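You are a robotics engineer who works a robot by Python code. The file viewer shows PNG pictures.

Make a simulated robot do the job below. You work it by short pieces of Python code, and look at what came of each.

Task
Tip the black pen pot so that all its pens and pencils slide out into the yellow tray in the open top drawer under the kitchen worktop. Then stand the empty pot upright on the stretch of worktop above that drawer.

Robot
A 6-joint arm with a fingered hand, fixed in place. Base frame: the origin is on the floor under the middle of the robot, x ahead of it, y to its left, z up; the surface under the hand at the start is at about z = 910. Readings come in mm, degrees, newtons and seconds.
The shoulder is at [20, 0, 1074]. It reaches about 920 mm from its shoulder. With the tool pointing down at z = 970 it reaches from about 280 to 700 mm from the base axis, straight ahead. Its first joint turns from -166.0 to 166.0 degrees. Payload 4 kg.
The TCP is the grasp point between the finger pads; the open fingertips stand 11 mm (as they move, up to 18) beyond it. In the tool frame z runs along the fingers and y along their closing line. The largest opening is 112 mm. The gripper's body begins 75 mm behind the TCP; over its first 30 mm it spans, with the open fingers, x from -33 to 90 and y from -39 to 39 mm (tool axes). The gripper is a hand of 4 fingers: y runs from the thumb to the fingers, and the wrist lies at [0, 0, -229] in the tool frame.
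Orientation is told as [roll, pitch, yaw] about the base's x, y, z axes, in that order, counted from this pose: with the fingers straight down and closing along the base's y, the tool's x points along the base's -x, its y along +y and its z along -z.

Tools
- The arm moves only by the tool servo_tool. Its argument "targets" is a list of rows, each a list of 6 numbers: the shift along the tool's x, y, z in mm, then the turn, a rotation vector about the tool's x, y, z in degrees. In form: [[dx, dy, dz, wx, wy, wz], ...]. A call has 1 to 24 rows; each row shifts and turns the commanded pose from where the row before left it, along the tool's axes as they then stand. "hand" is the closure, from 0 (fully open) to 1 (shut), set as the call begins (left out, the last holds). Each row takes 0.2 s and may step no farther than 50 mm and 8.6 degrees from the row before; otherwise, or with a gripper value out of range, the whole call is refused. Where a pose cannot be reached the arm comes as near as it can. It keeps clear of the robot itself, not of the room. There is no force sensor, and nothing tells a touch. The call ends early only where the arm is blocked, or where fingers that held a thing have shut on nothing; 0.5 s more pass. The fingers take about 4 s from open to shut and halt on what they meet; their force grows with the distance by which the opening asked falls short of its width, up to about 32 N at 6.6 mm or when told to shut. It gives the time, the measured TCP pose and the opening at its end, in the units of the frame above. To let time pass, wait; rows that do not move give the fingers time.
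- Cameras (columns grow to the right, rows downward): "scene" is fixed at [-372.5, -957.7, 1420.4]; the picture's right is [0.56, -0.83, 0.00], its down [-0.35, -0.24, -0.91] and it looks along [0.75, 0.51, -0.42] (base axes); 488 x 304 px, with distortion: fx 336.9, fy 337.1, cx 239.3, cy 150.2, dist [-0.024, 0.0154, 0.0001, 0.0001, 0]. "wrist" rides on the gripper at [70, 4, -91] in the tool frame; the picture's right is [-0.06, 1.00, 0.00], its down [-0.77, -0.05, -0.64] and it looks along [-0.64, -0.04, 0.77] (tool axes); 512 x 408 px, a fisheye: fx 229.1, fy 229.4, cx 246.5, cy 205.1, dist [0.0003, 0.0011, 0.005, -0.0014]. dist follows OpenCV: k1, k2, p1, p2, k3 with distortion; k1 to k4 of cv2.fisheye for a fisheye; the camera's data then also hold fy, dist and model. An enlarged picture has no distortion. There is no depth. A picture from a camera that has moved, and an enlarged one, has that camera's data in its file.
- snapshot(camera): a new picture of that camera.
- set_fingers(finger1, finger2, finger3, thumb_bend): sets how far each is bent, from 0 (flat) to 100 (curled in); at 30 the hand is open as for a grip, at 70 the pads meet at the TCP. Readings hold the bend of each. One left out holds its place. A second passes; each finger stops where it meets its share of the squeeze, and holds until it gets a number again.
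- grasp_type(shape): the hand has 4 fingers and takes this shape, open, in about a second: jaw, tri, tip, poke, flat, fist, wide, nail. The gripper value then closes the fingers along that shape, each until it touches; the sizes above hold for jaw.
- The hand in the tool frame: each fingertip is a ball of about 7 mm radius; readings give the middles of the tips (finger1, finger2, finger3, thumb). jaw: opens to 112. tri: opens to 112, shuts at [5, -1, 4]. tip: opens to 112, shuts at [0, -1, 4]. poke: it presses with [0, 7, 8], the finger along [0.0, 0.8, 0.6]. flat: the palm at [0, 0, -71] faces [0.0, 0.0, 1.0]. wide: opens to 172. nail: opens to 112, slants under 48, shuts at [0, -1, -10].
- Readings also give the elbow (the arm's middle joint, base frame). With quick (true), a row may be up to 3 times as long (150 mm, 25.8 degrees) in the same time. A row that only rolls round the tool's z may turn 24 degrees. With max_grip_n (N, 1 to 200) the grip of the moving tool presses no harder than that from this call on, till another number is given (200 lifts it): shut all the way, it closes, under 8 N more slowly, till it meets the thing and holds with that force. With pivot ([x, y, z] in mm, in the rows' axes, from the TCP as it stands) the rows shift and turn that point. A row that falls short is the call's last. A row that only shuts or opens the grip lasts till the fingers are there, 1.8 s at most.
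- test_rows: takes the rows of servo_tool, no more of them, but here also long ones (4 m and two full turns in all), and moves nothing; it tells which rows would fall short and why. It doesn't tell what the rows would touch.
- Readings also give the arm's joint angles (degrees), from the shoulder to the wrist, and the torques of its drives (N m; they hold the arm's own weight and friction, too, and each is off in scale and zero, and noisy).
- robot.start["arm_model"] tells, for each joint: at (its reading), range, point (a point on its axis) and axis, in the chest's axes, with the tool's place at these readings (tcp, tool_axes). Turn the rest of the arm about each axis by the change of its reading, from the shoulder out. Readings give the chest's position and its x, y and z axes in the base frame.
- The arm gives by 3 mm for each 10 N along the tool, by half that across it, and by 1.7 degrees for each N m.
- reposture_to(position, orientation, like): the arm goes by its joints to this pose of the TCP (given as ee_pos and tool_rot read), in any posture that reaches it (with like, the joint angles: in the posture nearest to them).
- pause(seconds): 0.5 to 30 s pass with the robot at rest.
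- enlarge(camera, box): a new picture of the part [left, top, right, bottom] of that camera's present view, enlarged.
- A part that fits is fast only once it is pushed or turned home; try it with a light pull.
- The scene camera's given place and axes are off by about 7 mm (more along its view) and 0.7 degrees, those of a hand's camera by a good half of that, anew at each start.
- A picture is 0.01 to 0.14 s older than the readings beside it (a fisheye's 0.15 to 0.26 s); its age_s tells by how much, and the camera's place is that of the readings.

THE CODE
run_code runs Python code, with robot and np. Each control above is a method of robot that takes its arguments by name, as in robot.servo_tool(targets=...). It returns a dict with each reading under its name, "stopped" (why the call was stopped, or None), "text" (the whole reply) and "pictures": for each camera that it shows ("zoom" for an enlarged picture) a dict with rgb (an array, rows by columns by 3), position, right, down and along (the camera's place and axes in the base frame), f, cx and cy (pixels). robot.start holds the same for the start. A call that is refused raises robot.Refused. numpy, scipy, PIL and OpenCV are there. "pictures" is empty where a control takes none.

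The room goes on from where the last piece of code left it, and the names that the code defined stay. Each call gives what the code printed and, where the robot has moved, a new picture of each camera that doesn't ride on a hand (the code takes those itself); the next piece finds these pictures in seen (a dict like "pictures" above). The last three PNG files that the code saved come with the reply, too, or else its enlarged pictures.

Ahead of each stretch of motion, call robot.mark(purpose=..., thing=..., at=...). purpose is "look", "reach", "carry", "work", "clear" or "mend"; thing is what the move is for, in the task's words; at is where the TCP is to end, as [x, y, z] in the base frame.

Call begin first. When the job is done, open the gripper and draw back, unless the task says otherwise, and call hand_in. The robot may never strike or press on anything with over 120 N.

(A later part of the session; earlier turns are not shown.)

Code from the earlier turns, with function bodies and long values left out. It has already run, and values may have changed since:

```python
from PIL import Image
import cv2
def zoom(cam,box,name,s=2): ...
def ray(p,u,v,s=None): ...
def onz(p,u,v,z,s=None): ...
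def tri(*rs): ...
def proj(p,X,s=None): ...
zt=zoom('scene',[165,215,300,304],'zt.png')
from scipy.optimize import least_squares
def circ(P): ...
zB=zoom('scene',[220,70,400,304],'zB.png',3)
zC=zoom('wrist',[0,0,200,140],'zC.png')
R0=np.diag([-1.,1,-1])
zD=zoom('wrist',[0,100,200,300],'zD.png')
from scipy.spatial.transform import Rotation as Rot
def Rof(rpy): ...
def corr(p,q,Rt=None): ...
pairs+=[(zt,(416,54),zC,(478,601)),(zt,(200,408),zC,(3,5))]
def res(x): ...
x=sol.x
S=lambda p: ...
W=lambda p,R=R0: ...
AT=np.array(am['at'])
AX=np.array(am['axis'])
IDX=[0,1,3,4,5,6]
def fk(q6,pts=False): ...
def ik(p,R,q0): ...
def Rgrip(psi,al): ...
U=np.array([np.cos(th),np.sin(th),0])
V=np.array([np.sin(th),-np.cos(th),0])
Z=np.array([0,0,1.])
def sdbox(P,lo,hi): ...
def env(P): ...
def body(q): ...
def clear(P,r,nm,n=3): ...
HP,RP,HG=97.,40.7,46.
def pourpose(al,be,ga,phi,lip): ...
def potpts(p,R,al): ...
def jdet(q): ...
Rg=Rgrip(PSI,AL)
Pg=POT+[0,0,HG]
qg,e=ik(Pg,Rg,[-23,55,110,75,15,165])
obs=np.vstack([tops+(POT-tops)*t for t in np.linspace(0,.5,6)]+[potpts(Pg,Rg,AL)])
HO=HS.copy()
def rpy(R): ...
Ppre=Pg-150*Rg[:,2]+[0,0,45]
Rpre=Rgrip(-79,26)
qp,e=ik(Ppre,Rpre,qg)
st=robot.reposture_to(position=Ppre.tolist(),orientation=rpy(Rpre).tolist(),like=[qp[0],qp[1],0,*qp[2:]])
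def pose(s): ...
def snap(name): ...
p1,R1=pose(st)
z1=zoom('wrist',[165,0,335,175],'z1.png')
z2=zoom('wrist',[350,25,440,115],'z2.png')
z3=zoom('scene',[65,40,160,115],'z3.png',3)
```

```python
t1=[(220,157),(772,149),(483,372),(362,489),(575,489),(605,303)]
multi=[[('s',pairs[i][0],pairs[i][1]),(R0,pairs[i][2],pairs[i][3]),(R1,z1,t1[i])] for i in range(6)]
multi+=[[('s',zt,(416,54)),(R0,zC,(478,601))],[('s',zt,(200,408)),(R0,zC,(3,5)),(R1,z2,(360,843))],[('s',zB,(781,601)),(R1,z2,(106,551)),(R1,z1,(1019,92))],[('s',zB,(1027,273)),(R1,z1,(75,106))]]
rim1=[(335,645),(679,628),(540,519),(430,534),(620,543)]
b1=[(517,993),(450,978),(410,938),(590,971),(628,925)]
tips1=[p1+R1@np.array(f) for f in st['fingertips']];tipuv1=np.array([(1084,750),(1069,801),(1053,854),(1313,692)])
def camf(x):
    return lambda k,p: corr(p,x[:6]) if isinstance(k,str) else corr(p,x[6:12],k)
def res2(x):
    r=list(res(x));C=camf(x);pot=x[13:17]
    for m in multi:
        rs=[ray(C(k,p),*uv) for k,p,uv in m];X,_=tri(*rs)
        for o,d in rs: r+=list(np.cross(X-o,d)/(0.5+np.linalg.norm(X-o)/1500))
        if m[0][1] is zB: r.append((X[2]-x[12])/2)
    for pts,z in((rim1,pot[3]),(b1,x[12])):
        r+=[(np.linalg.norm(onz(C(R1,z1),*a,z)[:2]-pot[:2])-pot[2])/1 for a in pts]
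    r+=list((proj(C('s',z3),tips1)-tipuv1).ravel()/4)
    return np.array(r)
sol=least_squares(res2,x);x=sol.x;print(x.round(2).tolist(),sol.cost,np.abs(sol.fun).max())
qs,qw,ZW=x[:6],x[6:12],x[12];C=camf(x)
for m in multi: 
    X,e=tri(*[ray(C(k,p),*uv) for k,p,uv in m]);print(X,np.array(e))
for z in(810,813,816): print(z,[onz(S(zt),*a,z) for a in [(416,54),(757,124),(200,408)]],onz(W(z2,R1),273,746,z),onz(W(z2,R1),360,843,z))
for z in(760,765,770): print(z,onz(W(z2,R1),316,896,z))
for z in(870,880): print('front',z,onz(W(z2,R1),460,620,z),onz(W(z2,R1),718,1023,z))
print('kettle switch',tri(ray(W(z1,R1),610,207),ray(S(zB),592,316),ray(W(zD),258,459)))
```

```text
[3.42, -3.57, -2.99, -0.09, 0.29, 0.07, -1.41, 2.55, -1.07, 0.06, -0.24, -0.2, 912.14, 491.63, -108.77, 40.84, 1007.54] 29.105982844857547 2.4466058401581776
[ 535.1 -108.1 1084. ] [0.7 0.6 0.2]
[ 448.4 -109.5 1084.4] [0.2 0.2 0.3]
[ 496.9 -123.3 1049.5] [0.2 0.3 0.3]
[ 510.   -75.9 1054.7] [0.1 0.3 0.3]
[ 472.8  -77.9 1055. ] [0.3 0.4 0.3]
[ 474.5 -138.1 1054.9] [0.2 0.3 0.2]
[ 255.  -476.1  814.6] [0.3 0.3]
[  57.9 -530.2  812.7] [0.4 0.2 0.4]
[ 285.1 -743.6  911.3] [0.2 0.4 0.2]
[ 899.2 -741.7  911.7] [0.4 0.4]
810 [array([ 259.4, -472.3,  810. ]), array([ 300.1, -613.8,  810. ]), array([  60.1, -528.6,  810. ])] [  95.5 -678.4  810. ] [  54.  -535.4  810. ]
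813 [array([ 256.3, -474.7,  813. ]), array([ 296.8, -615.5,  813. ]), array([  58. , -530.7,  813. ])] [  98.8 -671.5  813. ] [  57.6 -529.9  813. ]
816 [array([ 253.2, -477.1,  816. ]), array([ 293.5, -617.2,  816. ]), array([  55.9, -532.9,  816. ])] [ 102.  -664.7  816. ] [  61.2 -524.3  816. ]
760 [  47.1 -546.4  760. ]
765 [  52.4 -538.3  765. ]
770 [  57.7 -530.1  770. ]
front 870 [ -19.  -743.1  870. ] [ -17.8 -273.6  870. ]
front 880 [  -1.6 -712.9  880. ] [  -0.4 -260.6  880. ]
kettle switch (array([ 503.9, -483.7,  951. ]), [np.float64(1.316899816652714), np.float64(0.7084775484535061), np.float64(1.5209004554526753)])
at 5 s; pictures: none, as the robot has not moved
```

```python
POT=np.array([491.6,-108.8,912.]);TC=np.array([177.4,-573.2,0]);HP=95.5;ZF=771.
from scipy.spatial.transform import Slerp
def torows(p,R,path):
    rows=[]
    for p2,R2 in path:
        rows.append(np.r_[R.T@(p2-p),np.degrees(Rot.from_matrix(R.T@R2).as_rotvec())].round(3).tolist());p,R=p2,R2
    a=np.array(rows);print(len(rows),'rows; max',np.linalg.norm(a[:,:3],axis=1).max().round(1),np.linalg.norm(a[:,3:],axis=1).max().round(1))
    return rows
def sl(Ra,Rb,t): return Slerp([0,1],Rot.from_matrix([Ra,Rb]))(np.clip(t,0,1)).as_matrix()
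ease=lambda t:t*t*(3-2*t)
AL=16.;HG=43.;Rg=Rgrip(-83.5,AL);Pg=POT+[0,0,HG]+0.8*Rg[:,1]
Pc=Pg-75*Rg[:,2]
path=[]
for i in range(1,12):
    t=ease(i/11);path.append(((1-t)**2*Ppre+2*t*(1-t)*Pc+t*t*Pg,sl(Rpre,Rg,min(1,t*1.2))))
q=qp
for p,R in path:
    q,e=ik(p,R,q);P=p+HO[:,:3]@R.T;d=np.linalg.norm(P[:,None]-(obs+[2.6,2.9,0])[None],axis=2)-HO[:,3:4]
    print(p,q.round(),round(e,1),d.min().round(),np.unravel_index(d.argmin(),d.shape)[0],clear(*body(q),1))
rows=torows(Ppre,Rpre,path)
tr=robot.test_rows(targets=rows);print(tr['text'])
st=robot.servo_tool(targets=rows);print(st['text']);print(Pg,rpy(Rg))
w2=snap('w2.png');z4=zoom('scene',[125,75,225,150],'z4.png',3)
```

```text
[ 471.9   28.2 1037.4] [-39.  46. 101.  80.  36. 157.] 0.0 91.0 7 [(97, 'top', 'hand')]
[ 473.4   19.4 1029.4] [-38.  47. 102.  80.  35. 158.] 0.0 84.0 7 [(89, 'top', 'hand')]
[ 475.4    6.2 1018.2] [-36.  49. 103.  79.  33. 160.] 0.0 71.0 7 [(78, 'top', 'hand')]
[ 477.9  -10.1 1005.4] [-35.  50. 104.  78.  31. 162.] 0.0 56.0 7 [(65, 'top', 'hand')]
[480.5 -28.5 992.7] [-33.  53. 104.  78.  29. 164.] 0.0 42.0 7 [(52, 'top', 'hand')]
[483.2 -47.6 981.1] [-30.  55. 105.  78.  27. 166.] 0.0 30.0 7 [(41, 'top', 'hand')]
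[485.6 -66.1 971.4] [-28.  57. 105.  79.  25. 167.] 0.0 21.0 7 [(31, 'top', 'hand')]
[487.7 -82.8 964. ] [-27.  59. 104.  79.  23. 168.] 0.0 16.0 3 [(24, 'top', 'hand')]
[489.4 -96.4 958.9] [-25.  59. 105.  79.  22. 169.] 0.0 14.0 3 [(18, 'top', 'hand')]
[ 490.4 -105.6  956. ] [-24.  59. 105.  78.  20. 169.] 0.0 13.0 2 [(16, 'top', 'hand')]
[ 490.8 -108.9  955. ] [-23.  59. 105.  78.  20. 169.] 0.0 13.0 2 [(15, 'top', 'hand')]
11 rows; max 22.5 1.8
every row is in reach
fingertips at the last pose, as now bent (base frame): [[430.0, -126.0, 972.0], [430.0, -121.0, 954.0], [429.0, -116.0, 935.0], [555.0, -105.0, 954.0]]
t: 7.8
ee_pos: [490.9, -109.4, 955.2]
tool_rot: [-0.4, 74.2, 96.2]
finger_gap: 112.0
shape: jaw
bend: [30.0, 30.0, 30.0, 30.0]
fingertips: [[19.1, 61.3, 4.7], [-0.5, 61.6, 5.0], [-19.0, 61.5, 4.7], [0.1, -63.9, 2.2]]
joint angles: [-23.3, 59.6, 0.0, 105.2, 78.2, 19.9, 169.3]
joint torques: [-0.02, -24.08, -1.22, -0.73, 1.45, -0.25, 0.05]
elbow: [344.0, 139.2, 1237.3]
joints allow a turn about the tool's z of: [0.0, -340.0]
chest position: [-1.4, 0.7, 1075.1]
chest axes: [[1.0, 0.0, 0.0], [0.0, 1.0, 0.0], [0.0, 0.0, 1.0]]
[ 490.8 -108.9  955. ] [-0.  74.  96.5]
z4.png {'position': array([-372.5, -957.7, 1420.4]), 'right': array([ 0.6, -0.8,  0. ]), 'down': array([-0.3, -0.2, -0.9]), 'along': array([ 0.8,  0.5, -0.4]), 'f': 1379.2, 'cx': 508.0, 'cy': 308.8, 'age_s': 0.128, 's': 3} (308, 488, 3)
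at 8 s; pictures: scene, w2.png, z4.png
```

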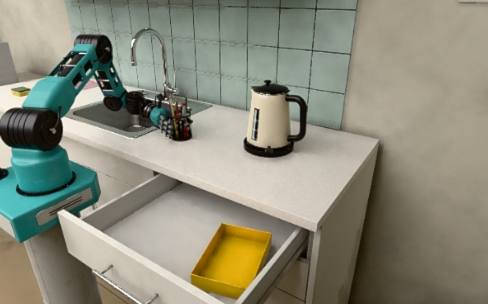

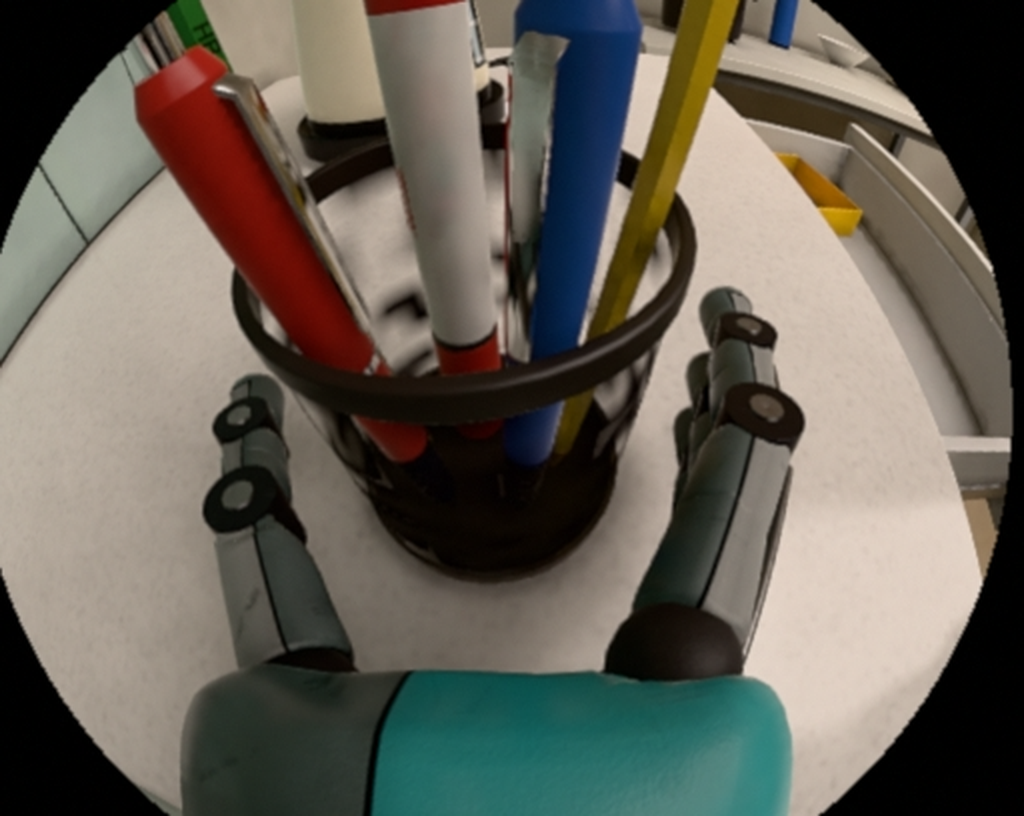

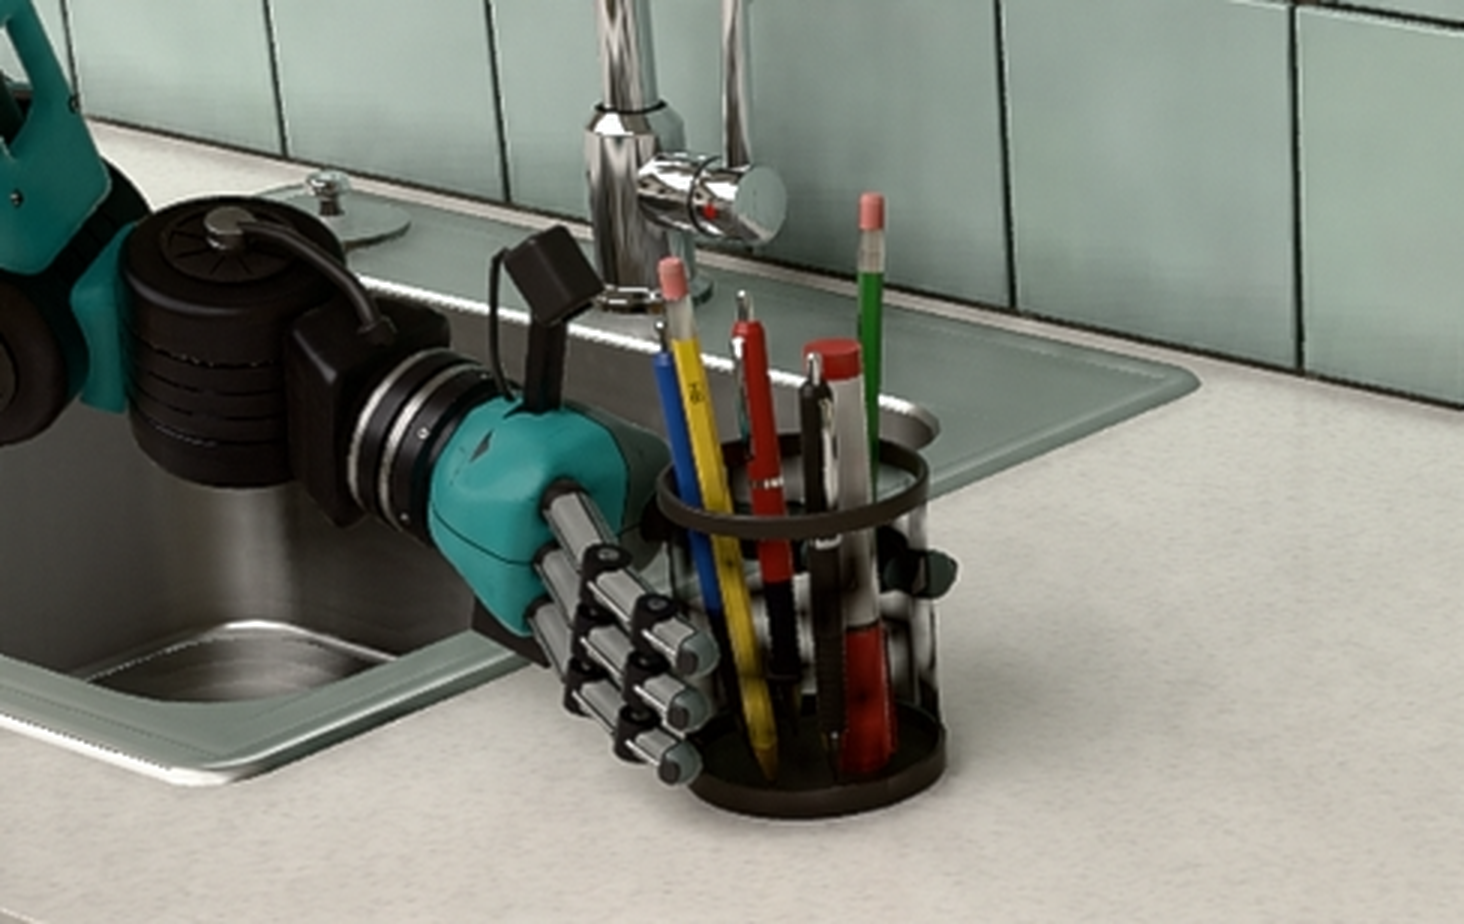

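```python
st=robot.servo_tool(targets=[[0]*6],hand=1,max_grip_n=20);print(st['text'])
def overlay(p,pts,name,col=(0,255,0)):
    s=p['s'];im=np.array(Image.fromarray(p['rgb']).resize((p['rgb'].shape[1]*s,p['rgb'].shape[0]*s),Image.LANCZOS))
    for u,v in proj(p,pts): cv2.circle(im,(int(u),int(v)),2,col,-1)
    Image.fromarray(im).save(name)
w3=snap('w3.png');z4=zoom('scene',[125,75,225,150],'z4.png',3)
ring=np.array([POT+[RP*np.cos(w),RP*np.sin(w),h] for h in(0,HP) for w in np.linspace(0,2*np.pi,36,endpoint=False)])
overlay(W(w3,pose(st)[1]),ring,'w3.png');overlay(S(z4),ring,'z4.png')
```

```text
t: 10.3
ee_pos: [490.9, -108.9, 955.2]
tool_rot: [-0.4, 73.9, 96.3]
finger_gap: 67.8
shape: jaw
bend: [47.0, 46.0, 46.0, 44.0]
fingertips: [[18.8, 39.8, 4.2], [0.3, 39.7, 4.7], [-18.9, 40.7, 4.1], [-0.1, -46.9, 2.9]]
joint angles: [-23.4, 59.5, 0.0, 105.2, 78.2, 20.0, 169.3]
joint torques: [-0.04, -24.15, -1.35, -0.44, 1.57, -0.34, 0.11]
elbow: [344.0, 139.2, 1237.3]
joints allow a turn about the tool's z of: [0.0, -340.0]
chest position: [-1.4, 0.7, 1075.1]
chest axes: [[1.0, 0.0, 0.0], [0.0, 1.0, 0.0], [0.0, 0.0, 1.0]]
z4.png {'position': array([-372.5, -957.7, 1420.4]), 'right': array([ 0.6, -0.8,  0. ]), 'down': array([-0.3, -0.2, -0.9]), 'along': array([ 0.8,  0.5, -0.4]), 'f': 1379.2, 'cx': 508.0, 'cy': 308.8, 'age_s': 0.125, 's': 3} (308, 488, 3)
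at 10 s; pictures: scene, w3.png, z4.png
```

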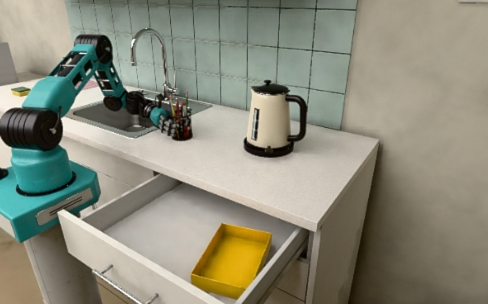

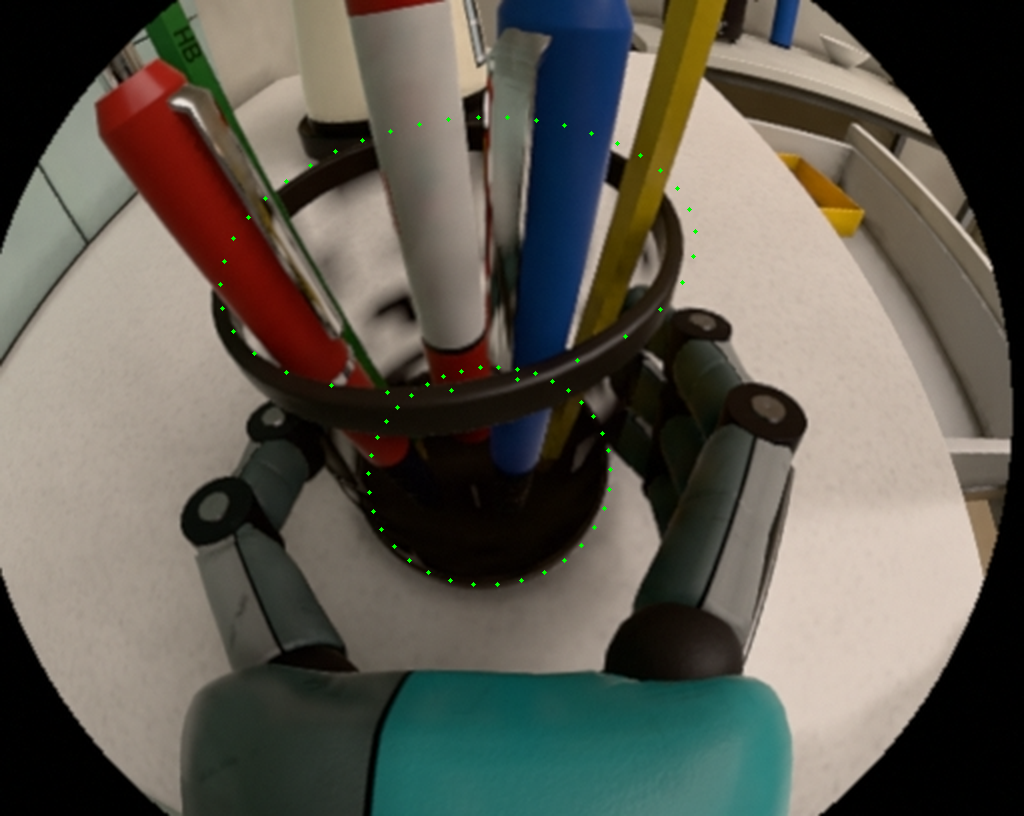

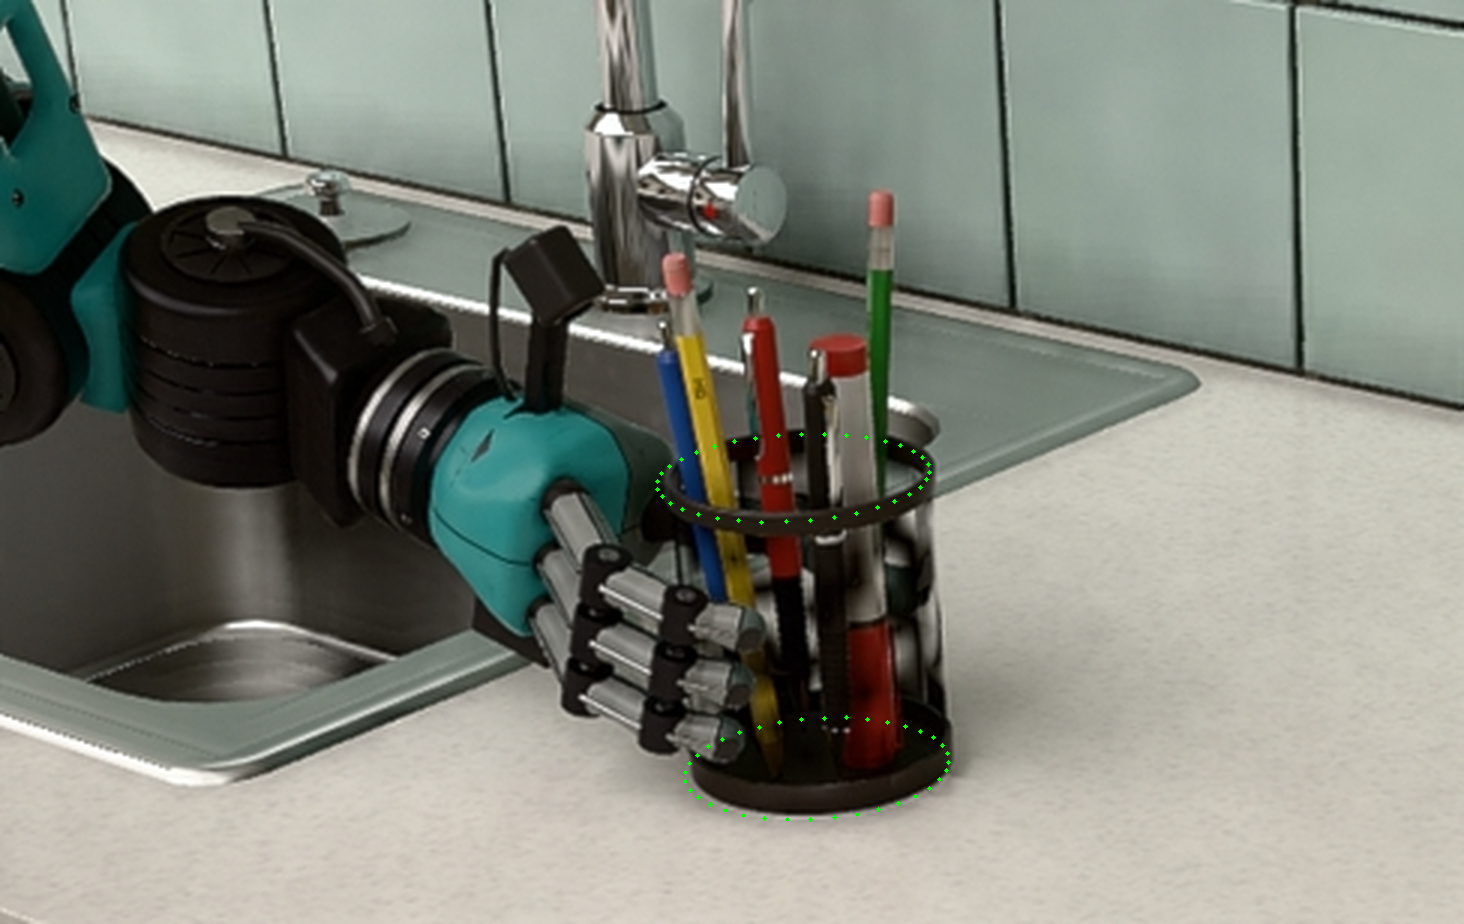

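```python
p3,R3=pose(st)
for uv,xx in(((213,508),9),((273,418),8),((768,408),28),((703,323),27)):
    o,d=ray(W(w3,R3),*uv);o=R3.T@(o-p3);d=R3.T@d;print(o+d*(xx-o[0])/d[0])
def axes(q6):
    q=AT.copy();q[IDX]=q6;R=np.eye(3);A=[]
    for i in IDX:
        a=AX[i]/np.linalg.norm(AX[i]);A.append(R@a);R=R@Rot.from_rotvec(a*np.radians(q[i]-AT[i])).as_matrix()
    return np.array(A)
q1=np.array([-38.8,45.9,100.7,80.4,36.1,156.4]);J=fk(q1,True)[2];A=axes(q1)
for j,uv in((3,(337,446)),(4,(602,272))):
    X,e=tri(ray(S(z3),*uv),(J[j],A[j]));print(j,(X-J[j])@A[j],e,'mm/px',((X-z3['position'])@z3['along'])/z3['f']/3)
HS=[]
for xx,sg in((0,-1),(19,1),(0,1),(-19,1)):
    HS+=[(xx,sg*31,-71,13),(xx,sg*60-3,-38,12),(xx,sg*55-3,-13,11),(xx,sg*43-3,4,9)]
HS+=[(a,b,c,10) for a in(-23,23) for b in(-29,29) for c in(-81,-110)]+[(74,4,-96,23)]+[(0,0,-130,40),(0,0,-160,48),(0,0,-190,48)]
HS=np.array(HS,float)
CO=np.array([-0.5,-3.5,-2.]);al_=np.radians(AL);AA=np.array([np.cos(al_),0,-np.sin(al_)])
def body(q,pot=True):
    p,R,J=fk(q,True);A=axes(q)
    P=[p+HS[:,:3]@R.T];r=[HS[:,3]];nm=['hand']*len(HS);nm[24]='cam';nm[:4]=['thumb']*4
    for j,n,rad,hl in((3,'j5',47,47),(4,'j6',43,47)):
        e1=np.cross(A[j],[.3,.5,.8]);e1/=np.linalg.norm(e1);e2=np.cross(A[j],e1)
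        c=np.array([J[j]+A[j]*t+rad*(np.cos(w)*e1+np.sin(w)*e2) for t in np.linspace(-hl,hl,5) for w in np.linspace(0,6.283,20,endpoint=False)])
        P.append(c);r.append(np.zeros(len(c)));nm+=[n]*len(c)
    P+=[np.array([J[3]+(J[2]-J[3])*t for t in(.25,.5,.75,1)])];r+=[[58]*4];nm+=['fore']*4
    if pot:
        c=potpts(p+R@CO,R,AL);P.append(c);r.append(np.zeros(len(c)));nm+=['pot']*len(c)
    return np.vstack(P),np.concatenate(r),nm
def env(P):
    T=np.c_[(P-TC)@U,(P-TC)@V,P[:,2]]
    return {'top':sdbox(P,[280,-750,878],[900,1200,912]),'cab':sdbox(P,[297,-160,0],[900,1200,880]),'floor':sdbox(P,[0,-696,750],[500,-170,ZF]),
     'dl':sdbox(P,[0,-174,750],[500,-156,851]),'dr':sdbox(P,[0,-698,750],[500,-680,851]),'df':np.minimum(sdbox(P,[-28,-730,730],[2,-120,880]),sdbox(P,[0,-698,730],[18,-156,851])),
     'tn':sdbox(T,[-103,-73,ZF],[-100,73,814]),'tf':sdbox(T,[100,-73,ZF],[103,73,814]),'tl':sdbox(T,[-103,-73,ZF],[103,-70,814]),'tr':sdbox(T,[-103,70,ZF],[103,73,814]),
     'ket':np.maximum(np.linalg.norm(P[:,:2]-[605,-425],axis=1)-135,P[:,2]-1155)}
U3=np.array([np.cos(np.radians(33)),np.sin(np.radians(33)),0])
def pp(be,ga,phi,s,h,lat=0):
    p,R=pourpose(AL,be,ga,phi,TC+s*U3+h*Z+lat*V);return p-R@CO,R
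from scipy.interpolate import CubicSpline,PchipInterpolator
from scipy.spatial.transform import RotationSpline
def prof(n,ra=.25,rb=.25):
    t=(np.arange(n)+.5)/n;v=np.minimum(1,np.minimum(t/ra,(1-t)/rb));return np.cumsum(v)/v.sum()
def spline(Wp,n,k=4.5,**kw):
    P=np.array([w[0] for w in Wp]);Rs=Rot.from_matrix([w[1] for w in Wp])
    d=np.hypot(np.linalg.norm(np.diff(P,axis=0),axis=1),k*np.degrees((Rs[:-1].inv()*Rs[1:]).magnitude()));T=np.r_[0,np.cumsum(d)]/d.sum()
    cs=PchipInterpolator(T,P);rs=RotationSpline(T,Rs)
    return [(cs(t),rs(min(t,T[-1])).as_matrix()) for t in prof(n,**kw)]
def check(path,q,pot=True):
    for p,R in path:
        q,e=ik(p,R,q);print(p.round(),'tilt',round(np.degrees(np.arccos(np.clip((R@AA)[2],-1,1)))),q.round(),round(e,1),jdet(q),clear(*body(q,pot),2))
    return q
K0=(-50,22,25,-25,915)
Wp=[(Pg,Rg),(Pg+[-2,-3,40],Rgrip(-82,AL)),(np.array([420,-220,1015.]),Rgrip(-76,AL)),(np.array([270,-440,1012.]),Rgrip(-68,AL)),pp(-84,4,24,5,1035,-25),pp(*K0)]
for w in Wp: print(w[0])
carry=spline(Wp,24,ra=.2,rb=.15);rowsC=torows(Pg,Rg,carry)
q=check(carry,np.array(st['joint angles'])[IDX])
KS=np.array([K0,(-20,35,28,-18,866),(0,42,30,-10,836),(25,48,35,0,821),(40,52,42,0,820),(50,53,44,-25,828),(58,54,46,-60,840),(60,54,46,-80,850)],float)
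check([pp(*k) for k in KS],q)
print(robot.test_rows(targets=rowsC)['text'])
```

```text
[  9.  -49.6 -46.3]
[  8.  -46.3 -19.1]
[ 28.   45.9 -46.6]
[ 27.   45.5 -19.9]
3 42.56894085484468 [np.float64(0.16450968191568005), np.float64(0.16450968191550844)] mm/px 0.3130460325848354
4 -43.86780829142404 [np.float64(0.2600748557008743), np.float64(0.2600748557008798)] mm/px 0.31370443987886176
[ 490.8 -108.9  955. ]
[ 488.8 -111.9  995. ]
[ 420. -220. 1015.]
[ 270. -440. 1012.]
[ 130.8 -568.6  987.3]
[  97.2 -618.   902.5]
24 rows; max 51.9 8.8
[ 491. -109.  960.] tilt 0 [-23.  59. 106.  78.  20. 169.] 0.0 -1.51 [(5, 'top', 'pot'), (37, 'cab', 'pot')]
[ 490. -110.  976.] tilt 0 [-23.  56. 107.  79.  20. 167.] 0.0 -1.5 [(21, 'top', 'pot'), (53, 'cab', 'pot')]
[ 489. -112.  995.] tilt 0 [-23.  54. 108.  79.  19. 166.] 0.0 -1.49 [(40, 'top', 'pot'), (72, 'cab', 'pot')]
[ 481. -124. 1003.] tilt 0 [-22.  51. 113.  78.  17. 168.] 0.0 -1.46 [(48, 'top', 'pot'), (80, 'cab', 'pot')]
[ 460. -158. 1010.] tilt 0 [-19.  48. 122.  75.  11. 172.] 0.0 -1.34 [(56, 'top', 'pot'), (88, 'cab', 'pot')]
[ 432. -201. 1015.] tilt 0 [-13.  44. 129.  73.   4. 172.] 8.8 -1.19 [(60, 'top', 'pot'), (94, 'cab', 'pot')]
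[ 408. -238. 1015.] tilt 0 [ -7.  41. 135.  71.  -4. 172.] 14.0 -1.02 [(61, 'top', 'pot'), (88, 'ket', 'pot')]
[ 386. -274. 1015.] tilt 0 [ -1.  40. 140.  69. -13. 172.] 16.3 -0.84 [(61, 'top', 'pot'), (81, 'ket', 'pot')]
[ 363. -310. 1015.] tilt 0 [  7.  39. 144.  69. -23. 172.] 16.4 -0.66 [(61, 'top', 'pot'), (82, 'ket', 'pot')]
[ 340. -345. 1014.] tilt 0 [ 15.  39. 147.  70. -34. 172.] 14.7 -0.49 [(60, 'top', 'pot'), (90, 'ket', 'thumb')]
[ 316. -380. 1013.] tilt 0 [ 23.  41. 147.  71. -42. 172.] 13.1 -0.39 [(58, 'top', 'pot'), (96, 'ket', 'thumb')]
[ 292. -414. 1013.] tilt 0 [ 32.  42. 147.  71. -53. 170.] 10.7 -0.26 [(57, 'top', 'pot'), (115, 'ket', 'thumb')]
[ 265. -445. 1012.] tilt 0 [ 42.  43. 147.  71. -64. 168.] 4.9 -0.11 [(57, 'top', 'pot'), (143, 'ket', 'thumb')]
[ 233. -477. 1009.] tilt 0 [ 51.  47. 146.  78. -74. 172.] 0.7 0.04 [(55, 'top', 'pot'), (152, 'tl', 'pot')]
[ 196. -509. 1005.] tilt 1 [ 60.  50. 143.  81. -83. 172.] 6.4 0.16 [(63, 'top', 'pot'), (143, 'df', 'j6')]
[ 162. -538.  998.] tilt 2 [ 68.  53. 139.  84. -91. 172.] 13.4 0.27 [(85, 'top', 'pot'), (115, 'df', 'j6')]
[ 137. -561.  991.] tilt 4 [ 73.  56. 134.  84. -96. 168.] 22.2 0.35 [(93, 'df', 'j6'), (106, 'top', 'pot')]
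[ 124. -577.  982.] tilt 9 [ 75.  59. 131.  84. -99. 163.] 30.6 0.4 [(76, 'df', 'j6'), (111, 'top', 'thumb')]
[ 114. -591.  968.] tilt 15 [  77.   61.  128.   84. -101.  156.] 39.7 0.44 [(58, 'df', 'j6'), (97, 'dr', 'pot')]
[ 106. -603.  951.] tilt 23 [  79.   64.  125.   84. -102.  147.] 48.9 0.46 [(39, 'df', 'j6'), (78, 'dr', 'pot')]
[ 100. -612.  931.] tilt 31 [  79.   67.  122.   84. -103.  139.] 56.9 0.46 [(21, 'df', 'j6'), (57, 'tn', 'pot')]
[  98. -616.  916.] tilt 36 [  79.   69.  121.   84. -102.  132.] 61.5 0.45 [(7, 'df', 'j6'), (40, 'tn', 'pot')]
[  97. -618.  906.] tilt 39 [  79.   70.  120.   84. -102.  129.] 63.6 0.44 [(0, 'df', 'j6'), (30, 'tn', 'pot')]
[  97. -618.  902.] tilt 40 [  79.   71.  120.   84. -102.  128.] 64.2 0.43 [(-3, 'df', 'j6'), (27, 'tn', 'pot')]
[  97. -618.  902.] tilt 40 [  79.   71.  120.   84. -102.  128.] 64.2 0.43 [(-3, 'df', 'j6'), (27, 'tn', 'pot')]
[ 108. -616.  888.] tilt 70 [ 74.  70. 124.  84. -89.  94.] 82.7 0.19 [(3, 'tl', 'thumb'), (8, 'df', 'j6')]
[ 125. -608.  878.] tilt 90 [ 80.  49. 114.   1. -33. -12.] 0.0 -1.35 [(22, 'tn', 'pot'), (23, 'dr', 'pot')]
[ 155. -594.  881.] tilt 115 [ 63.  53. 115.  34. -36.  -3.] 0.0 -1.19 [(36, 'top', 'cam'), (39, 'tl', 'thumb')]
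[ 170. -585.  885.] tilt 130 [ 56.  59. 116.  53. -40.   1.] 0.0 -1.04 [(31, 'tl', 'cam'), (32, 'top', 'cam')]
[ 158. -591.  895.] tilt 140 [ 55.  63. 116.  66. -44.   6.] 0.0 -0.93 [(21, 'tl', 'cam'), (33, 'top', 'j5')]
[ 135. -604.  906.] tilt 148 [ 58.  67. 115.  76. -48.   9.] 0.0 -0.8 [(11, 'top', 'j5'), (19, 'tl', 'cam')]
[ 120. -613.  916.] tilt 150 [ 60.  67. 114.  78. -50.   8.] 0.0 -0.77 [(20, 'top', 'j5'), (25, 'tl', 'cam')]
would fall short: row 6, 7, 8, 9, 10, 11, 12, 13, 14, 15, 16, 17, 18, 19, 20, 21, 22, 23, 24 (row 6: joint 6 at its end (1 is at the shoulder); short by 44.0 mm and 2.0 degrees; another posture of the arm reaches the last pose)
fingertips at the last pose, as now bent (base frame): [[94.0, -645.0, 937.0], [80.0, -647.0, 925.0], [65.0, -649.0, 913.0], [122.0, -590.0, 873.0]]
at 10 s; pictures: scene
```

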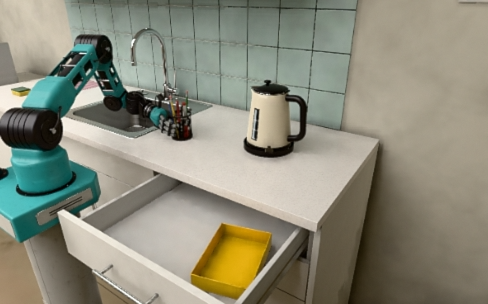

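```python
from scipy.special import comb
import time
K0=(-52,20,8,-22,915,8)
qe,e=ik(*pp(*K0),[85,50,120,0,-45,40]);print(qe,e,jdet(qe))
for k in [(-52,20,8,-22,915,8),(-35,28,14,-20,888,6),(-20,34,20,-18,866,4),(0,42,28,-10,836,0),(25,48,35,0,821,0)]:
    qq,e=ik(*pp(*k),qe);print(k,qq.round(),round(e,1),jdet(qq),clear(*body(qq),2))
PL=Pg+[-1,-2,32];RL=Rgrip(-83,AL);ql,e=ik(PL,RL,qg);print(ql,e)
def bez(Cp,t):
    n=len(Cp)-1;return sum(comb(n,i)*t**i*(1-t)**(n-i)*Cp[i] for i in range(n+1))
def fdet(q):
    p,R,J=fk(q,True);A=axes(q);return np.linalg.det(np.c_[np.cross(A,p-J)/300,A]),p,R
ts=np.linspace(0,1,17)
def cost(v):
    Cp=np.vstack([ql,v.reshape(-1,6),qe]);r=[];Q=np.array([bez(Cp,t) for t in ts]);F=[fdet(q) for q in Q]
    for t,q,(d,p,R) in zip(ts,Q,F):
        a=R@AA
        r+=list(np.degrees(a[:2])/22*(1-t**2))
        r.append(max(0,d+0.55)*15);r.append(max(0,q[2]-140)/1.5);r.append(max(0,q[5]-167));r.append(max(0,q[3]-79.5))
        r.append(max(0,215-np.linalg.norm(p[:2]-[605,-425]))/4)
        zmin=np.interp(p[0],[120,200],[900,1005]) if t>0.1 else 985
        r.append(max(0,zmin-p[2])/3)
    r+=list((np.diff(Q,axis=0)/14).ravel());Pn=np.array([f[1] for f in F]);r+=list((np.diff(Pn,axis=0)/22).ravel())
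    r+=list(np.concatenate([np.degrees(Rot.from_matrix(F[i][2].T@F[i+1][2]).as_rotvec())/4 for i in range(len(F)-1)]))
    return np.array(r)
t0=time.time()
v0=np.array([ql+(qe-ql)*t for t in(.25,.5,.75)]).ravel()
so=least_squares(cost,v0,max_nfev=25);print(so.cost,time.time()-t0)
Cp=np.vstack([ql,so.x.reshape(-1,6),qe])
Wp=[(Pg,Rg)]+[fk(bez(Cp,t)) for t in np.linspace(0,1,11)]
carry=spline(Wp,24,ra=.2,rb=.2);rowsC=torows(Pg,Rg,carry)
q=check(carry,np.array(st['joint angles'])[IDX])
print([round(np.degrees(np.arctan2(R[1,2],R[0,2]))) for p,R in carry])
print(robot.test_rows(targets=rowsC)['text'])
```

```text
[ 90.6  51.8 120.9 -22.9 -55.   25.3] 2.900829975277712e-13 -0.67
(-52, 20, 8, -22, 915, 8) [ 91.  52. 121. -23. -55.  25.] 0.0 -0.67 [(32, 'tn', 'pot'), (37, 'dr', 'pot')]
(-35, 28, 14, -20, 888, 6) [ 90.  50. 117. -19. -43.   9.] 0.0 -1.04 [(19, 'tn', 'pot'), (29, 'dr', 'pot')]
(-20, 34, 20, -18, 866, 4) [ 87.  49. 115. -11. -36.  -1.] 0.0 -1.25 [(20, 'tn', 'pot'), (24, 'dr', 'pot')]
(0, 42, 28, -10, 836, 0) [ 78.  49. 114.   4. -33.  -9.] 0.0 -1.34 [(22, 'tn', 'pot'), (26, 'dr', 'pot')]
(25, 48, 35, 0, 821, 0) [ 63.  53. 115.  34. -36.  -3.] 0.0 -1.19 [(36, 'top', 'cam'), (39, 'tl', 'thumb')]
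[-23.3  55.1 106.9  79.   20.  166.2] 2.108882626490852e-11
46.674324996409105 1.3256220817565918
24 rows; max 42.4 2.8
[ 491. -109.  960.] tilt 0 [-23.  59. 106.  78.  20. 169.] 0.0 -1.51 [(5, 'top', 'pot'), (37, 'cab', 'pot')]
[ 491. -109.  975.] tilt 0 [-23.  57. 106.  79.  20. 167.] 0.0 -1.51 [(20, 'top', 'pot'), (52, 'cab', 'pot')]
[ 489. -112.  988.] tilt 0 [-23.  55. 107.  79.  20. 166.] 0.0 -1.5 [(33, 'top', 'pot'), (65, 'cab', 'pot')]
[ 480. -131.  995.] tilt 1 [-21.  52. 112.  77.  17. 167.] 0.0 -1.48 [(39, 'top', 'pot'), (71, 'cab', 'pot')]
[ 463. -170. 1001.] tilt 4 [-17.  49. 118.  74.  12. 167.] 0.0 -1.41 [(43, 'top', 'pot'), (75, 'cab', 'pot')]
[ 448. -203. 1008.] tilt 6 [-12.  45. 123.  72.   7. 165.] 0.0 -1.33 [(49, 'top', 'pot'), (84, 'cab', 'pot')]
[ 433. -236. 1015.] tilt 8 [ -7.  42. 128.  69.   1. 163.] 0.0 -1.23 [(55, 'top', 'pot'), (74, 'ket', 'pot')]
[ 416. -269. 1021.] tilt 10 [ -2.  39. 131.  67.  -5. 160.] 0.0 -1.13 [(60, 'top', 'pot'), (61, 'ket', 'pot')]
[ 397. -301. 1026.] tilt 12 [  4.  36. 134.  64. -10. 155.] 0.0 -1.02 [(56, 'ket', 'pot'), (63, 'top', 'pot')]
[ 376. -332. 1029.] tilt 13 [ 11.  34. 136.  60. -16. 149.] 0.0 -0.92 [(59, 'ket', 'pot'), (66, 'top', 'pot')]
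[ 354. -362. 1031.] tilt 15 [ 18.  31. 138.  56. -22. 142.] 0.0 -0.83 [(67, 'top', 'pot'), (69, 'ket', 'pot')]
[ 330. -390. 1032.] tilt 17 [ 26.  30. 139.  51. -28. 134.] 0.0 -0.75 [(67, 'top', 'pot'), (86, 'ket', 'pot')]
[ 305. -418. 1031.] tilt 19 [ 33.  29. 139.  46. -33. 125.] 0.0 -0.69 [(65, 'top', 'pot'), (108, 'ket', 'pot')]
[ 279. -444. 1027.] tilt 21 [ 41.  28. 139.  39. -38. 115.] 0.0 -0.64 [(60, 'top', 'pot'), (133, 'ket', 'thumb')]
[ 253. -469. 1021.] tilt 23 [ 49.  29. 138.  32. -42. 103.] 0.0 -0.6 [(53, 'top', 'pot'), (152, 'tf', 'pot')]
[ 227. -494. 1012.] tilt 25 [ 57.  30. 136.  25. -46.  92.] 0.0 -0.59 [(54, 'top', 'pot'), (142, 'tf', 'pot')]
[ 202. -518. 1000.] tilt 28 [ 64.  32. 134.  16. -49.  80.] 0.0 -0.58 [(66, 'top', 'thumb'), (129, 'tl', 'pot')]
[ 178. -540.  984.] tilt 30 [ 71.  35. 132.   8. -51.  68.] 0.0 -0.59 [(68, 'top', 'thumb'), (115, 'tl', 'pot')]
[ 154. -561.  964.] tilt 33 [ 77.  39. 129.  -1. -53.  56.] 0.0 -0.61 [(79, 'top', 'thumb'), (99, 'tl', 'pot')]
[ 132. -579.  944.] tilt 35 [ 82.  43. 127.  -9. -54.  45.] 0.0 -0.63 [(81, 'dr', 'pot'), (83, 'tl', 'pot')]
[ 116. -591.  926.] tilt 36 [ 86.  47. 124. -15. -55.  36.] 0.0 -0.64 [(61, 'dr', 'pot'), (67, 'df', 'pot')]
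[ 105. -599.  912.] tilt 37 [ 89.  50. 122. -20. -55.  30.] 0.0 -0.66 [(47, 'dr', 'pot'), (48, 'tn', 'pot')]
[  98. -604.  903.] tilt 38 [ 90.  51. 121. -22. -55.  26.] 0.0 -0.67 [(36, 'tn', 'pot'), (39, 'dr', 'pot')]
[  96. -605.  900.] tilt 38 [ 91.  52. 121. -23. -55.  25.] 0.0 -0.67 [(32, 'tn', 'pot'), (37, 'dr', 'pot')]
[-83, -83, -83, -82, -82, -81, -80, -79, -78, -77, -76, -76, -75, -75, -75, -76, -76, -76, -76, -76, -76, -76, -76, -76]
every row is in reach
fingertips at the last pose, as now bent (base frame): [[83.0, -629.0, 935.0], [69.0, -626.0, 922.0], [55.0, -624.0, 909.0], [129.0, -587.0, 872.0]]
at 10 s; pictures: scene
```

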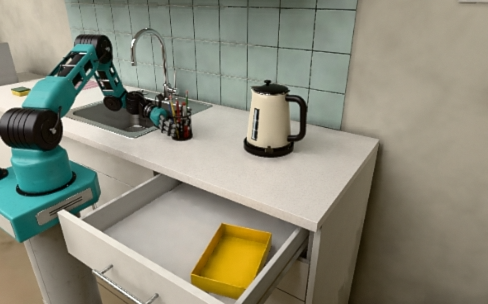

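```python
robot.mark(purpose='carry',thing='black pen pot',at=carry[-1][0].tolist())
st=robot.servo_tool(targets=rowsC);print(st['text']);cmd=carry[-1];print(cmd[0],rpy(cmd[1]))
def views(box=[130,150,320,304]):
    global wv,zv
    p,R=pose(st);wv=snap('w.png');zv=zoom('scene',box,'z.png',3)
    c=potpts(p+R@CO,R,AL);ring=np.vstack([c[:24],c[-24:]])
    tr=np.array([TC+a*102.5*U+b*73*V+813.5*Z for a in np.linspace(-1,1,9) for b in(-1,1)]+[TC+a*102.5*U+b*73*V+813.5*Z for b in np.linspace(-1,1,7) for a in(-1,1)])
    overlay(W(wv,R),np.vstack([ring,tr]),'w.png');overlay(S(zv),np.vstack([ring,tr]),'z.png')
views()
```

```text
t: 15.5
ee_pos: [97.3, -605.9, 899.2]
tool_rot: [54.3, 44.3, 167.1]
finger_gap: 66.4
shape: jaw
bend: [47.0, 47.0, 46.0, 44.0]
fingertips: [[18.8, 39.8, 4.2], [-1.0, 39.1, 4.3], [-19.1, 39.9, 3.6], [-0.1, -46.9, 2.9]]
joint angles: [90.2, 52.0, 0.0, 120.8, -22.6, -55.5, 25.5]
joint torques: [0.12, -24.12, -1.22, -1.5, -0.82, -1.03, 0.09]
elbow: [17.9, -327.4, 1285.0]
joints allow a turn about the tool's z of: [140.0, -200.0]
chest position: [-1.4, 0.6, 1075.1]
chest axes: [[1.0, 0.0, 0.0], [0.0, 1.0, 0.0001], [0.0, -0.0001, 1.0]]
[  95.7 -605.2  900.2] [ 54.   44.4 166.8]
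z.png {'position': array([-372.5, -957.7, 1420.4]), 'right': array([ 0.6, -0.8,  0. ]), 'down': array([-0.3, -0.2, -0.9]), 'along': array([ 0.8,  0.5, -0.4]), 'f': 670.8, 'cx': 272.7, 'cy': 0.2, 'age_s': 0.104, 's': 3} (308, 488, 3)
at 15 s; pictures: scene, w.png, z.png
```

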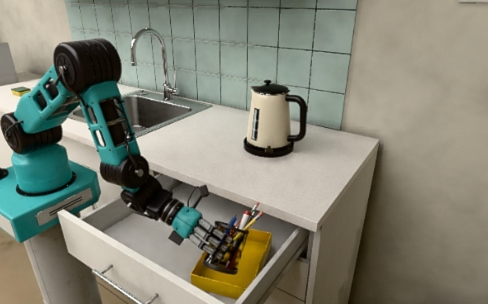

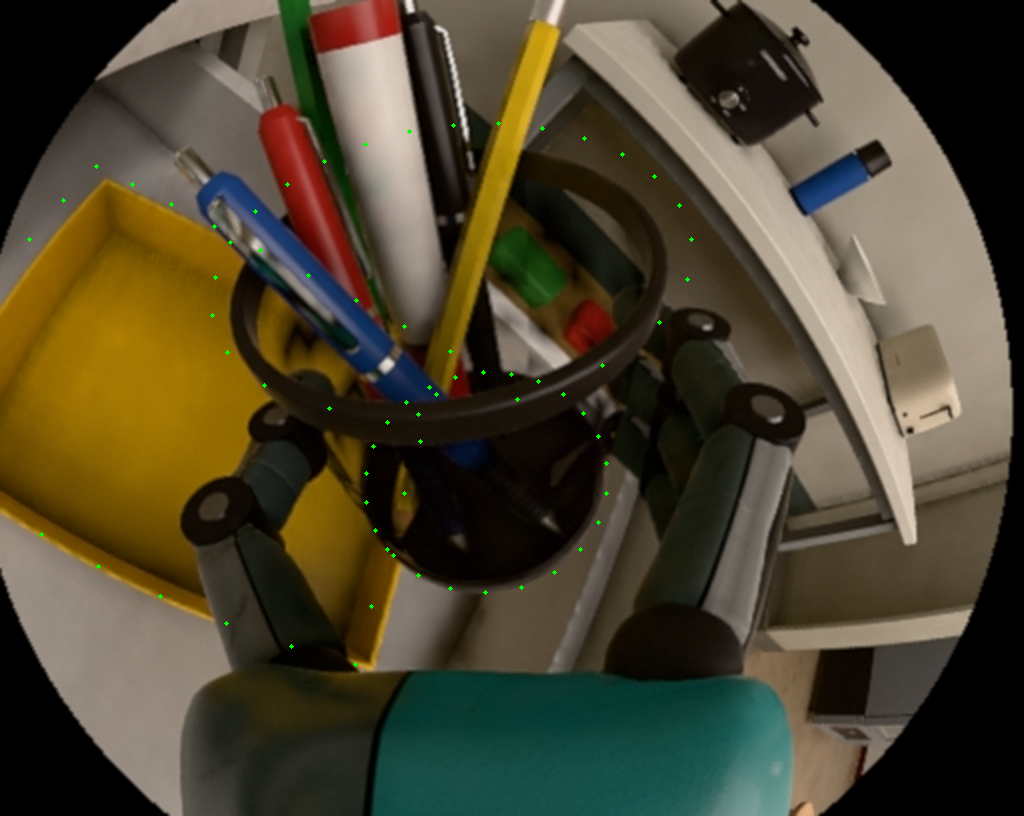

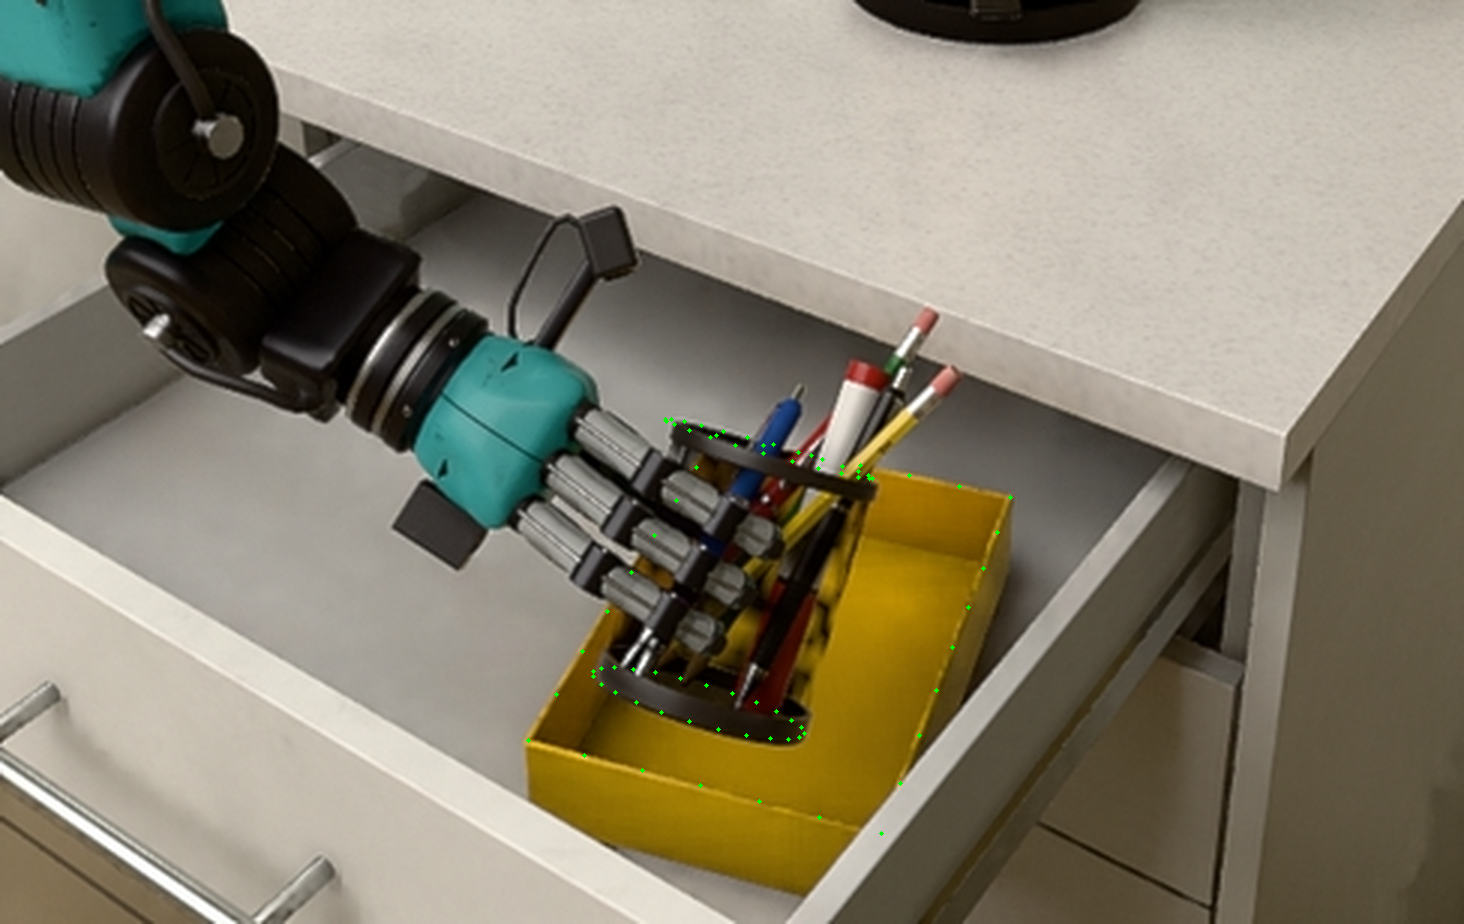

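```python
p4,R4=pose(st);w4=snap('w4.png')
for f in (lambda p:W(p,R4),lambda p:p):
    print(tri(ray(f(w4),107,181),ray(S(zv),1012,497)),tri(ray(f(w4),372,668),ray(S(zv),527,741)))
KS=np.array([K0,(-35,28,13,-18,889,4),(-20,34,18,-15,865,0),(0,42,26,-10,832,-2),(14,45,31,-5,820,-2),(28,48,35,0,815,0)],float)
Ti=[0,4,7.5,12.5,17,22]
ip=PchipInterpolator(Ti,KS)
pour1=[pp(*ip(t*22)) for t in prof(24,.12,.12)];rows1=torows(*cmd,pour1)
q=check(pour1,np.array(st['joint angles'])[IDX])
print(robot.test_rows(targets=rows1)['text'])
```

```text
(array([ 289.7, -617.2,  813. ]), [np.float64(4.7418766265232835), np.float64(4.7418766265232515)]) (array([  54.7, -533.2,  818.4]), [np.float64(0.4710563812797663), np.float64(0.4710563812799666)])
(array([ 291.5, -617. ,  813.2]), [np.float64(3.3382206929591653), np.float64(3.3382206929591436)]) (array([  57.1, -532.6,  815.7]), [np.float64(0.870501246881977), np.float64(0.8705012468819157)])
24 rows; max 5.0 5.4
[  96. -605.  900.] tilt 39 [ 91.  52. 121. -23. -54.  24.] 0.0 -0.69 [(31, 'tn', 'pot'), (36, 'dr', 'pot')]
[  96. -605.  899.] tilt 41 [ 91.  51. 120. -23. -53.  22.] 0.0 -0.74 [(30, 'tn', 'pot'), (36, 'dr', 'pot')]
[  96. -605.  898.] tilt 45 [ 91.  51. 120. -22. -50.  19.] 0.0 -0.81 [(26, 'tn', 'pot'), (36, 'dr', 'pot')]
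[  97. -605.  896.] tilt 49 [ 90.  50. 119. -20. -47.  15.] 0.0 -0.9 [(23, 'tn', 'pot'), (35, 'dr', 'pot')]
[  98. -605.  894.] tilt 54 [ 90.  50. 119. -18. -45.  12.] 0.0 -0.98 [(21, 'tn', 'pot'), (34, 'dr', 'pot')]
[  99. -605.  893.] tilt 58 [ 89.  49. 118. -16. -42.  10.] 0.0 -1.04 [(20, 'tn', 'pot'), (34, 'dr', 'pot')]
[ 101. -605.  891.] tilt 63 [ 88.  49. 118. -13. -40.   7.] 0.0 -1.1 [(19, 'tn', 'pot'), (33, 'dr', 'pot')]
[ 103. -605.  888.] tilt 67 [ 86.  48. 117. -10. -39.   5.] 0.0 -1.15 [(19, 'tn', 'pot'), (33, 'dr', 'pot')]
[ 106. -605.  886.] tilt 72 [ 85.  48. 117.  -7. -37.   3.] 0.0 -1.19 [(18, 'tn', 'pot'), (32, 'dr', 'pot')]
[ 110. -605.  883.] tilt 76 [ 83.  48. 116.  -4. -36.   0.] 0.0 -1.24 [(18, 'tn', 'pot'), (31, 'dr', 'pot')]
[ 113. -604.  880.] tilt 80 [ 82.  48. 116.  -1. -34.  -2.] 0.0 -1.28 [(17, 'tn', 'pot'), (30, 'dr', 'pot')]
[ 117. -604.  877.] tilt 84 [ 80.  49. 115.   2. -34.  -3.] 0.0 -1.3 [(17, 'tn', 'pot'), (29, 'dr', 'pot')]
[ 121. -604.  874.] tilt 88 [ 78.  49. 115.   6. -33.  -4.] 0.0 -1.31 [(17, 'tn', 'pot'), (28, 'tl', 'thumb')]
[ 125. -603.  874.] tilt 92 [ 76.  49. 115.   9. -34.  -5.] 0.0 -1.31 [(19, 'tn', 'pot'), (28, 'tl', 'thumb')]
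[ 129. -602.  873.] tilt 95 [ 74.  50. 115.  12. -34.  -5.] 0.0 -1.29 [(21, 'tn', 'pot'), (28, 'tl', 'thumb')]
[ 133. -601.  873.] tilt 99 [ 73.  50. 115.  16. -35.  -6.] 0.0 -1.27 [(24, 'tn', 'pot'), (28, 'tl', 'thumb')]
[ 137. -600.  873.] tilt 102 [ 71.  51. 115.  19. -36.  -5.] 0.0 -1.25 [(27, 'tn', 'pot'), (29, 'tl', 'thumb')]
[ 141. -598.  873.] tilt 105 [ 69.  51. 115.  23. -36.  -5.] 0.0 -1.22 [(29, 'tl', 'thumb'), (31, 'tn', 'pot')]
[ 144. -597.  874.] tilt 108 [ 67.  52. 115.  26. -37.  -4.] 0.0 -1.21 [(30, 'tl', 'thumb'), (35, 'dr', 'pot')]
[ 148. -595.  874.] tilt 111 [ 65.  53. 115.  30. -37.  -3.] 0.0 -1.19 [(31, 'tl', 'thumb'), (37, 'dr', 'pot')]
[ 152. -594.  875.] tilt 114 [ 64.  54. 115.  34. -37.  -2.] 0.0 -1.18 [(32, 'tl', 'thumb'), (38, 'top', 'cam')]
[ 155. -593.  876.] tilt 116 [ 62.  55. 115.  37. -37.  -1.] 0.0 -1.17 [(34, 'tl', 'thumb'), (35, 'top', 'cam')]
[ 157. -592.  876.] tilt 118 [ 61.  55. 115.  39. -37.  -0.] 0.0 -1.16 [(34, 'tl', 'thumb'), (34, 'top', 'cam')]
[ 158. -592.  876.] tilt 118 [ 61.  55. 115.  40. -37.  -0.] 0.0 -1.16 [(33, 'top', 'cam'), (35, 'tl', 'thumb')]
every row is in reach
fingertips at the last pose, as now bent (base frame): [[198.0, -607.0, 886.0], [184.0, -612.0, 898.0], [171.0, -618.0, 910.0], [125.0, -574.0, 847.0]]
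at 15 s; pictures: scene, w4.png
```

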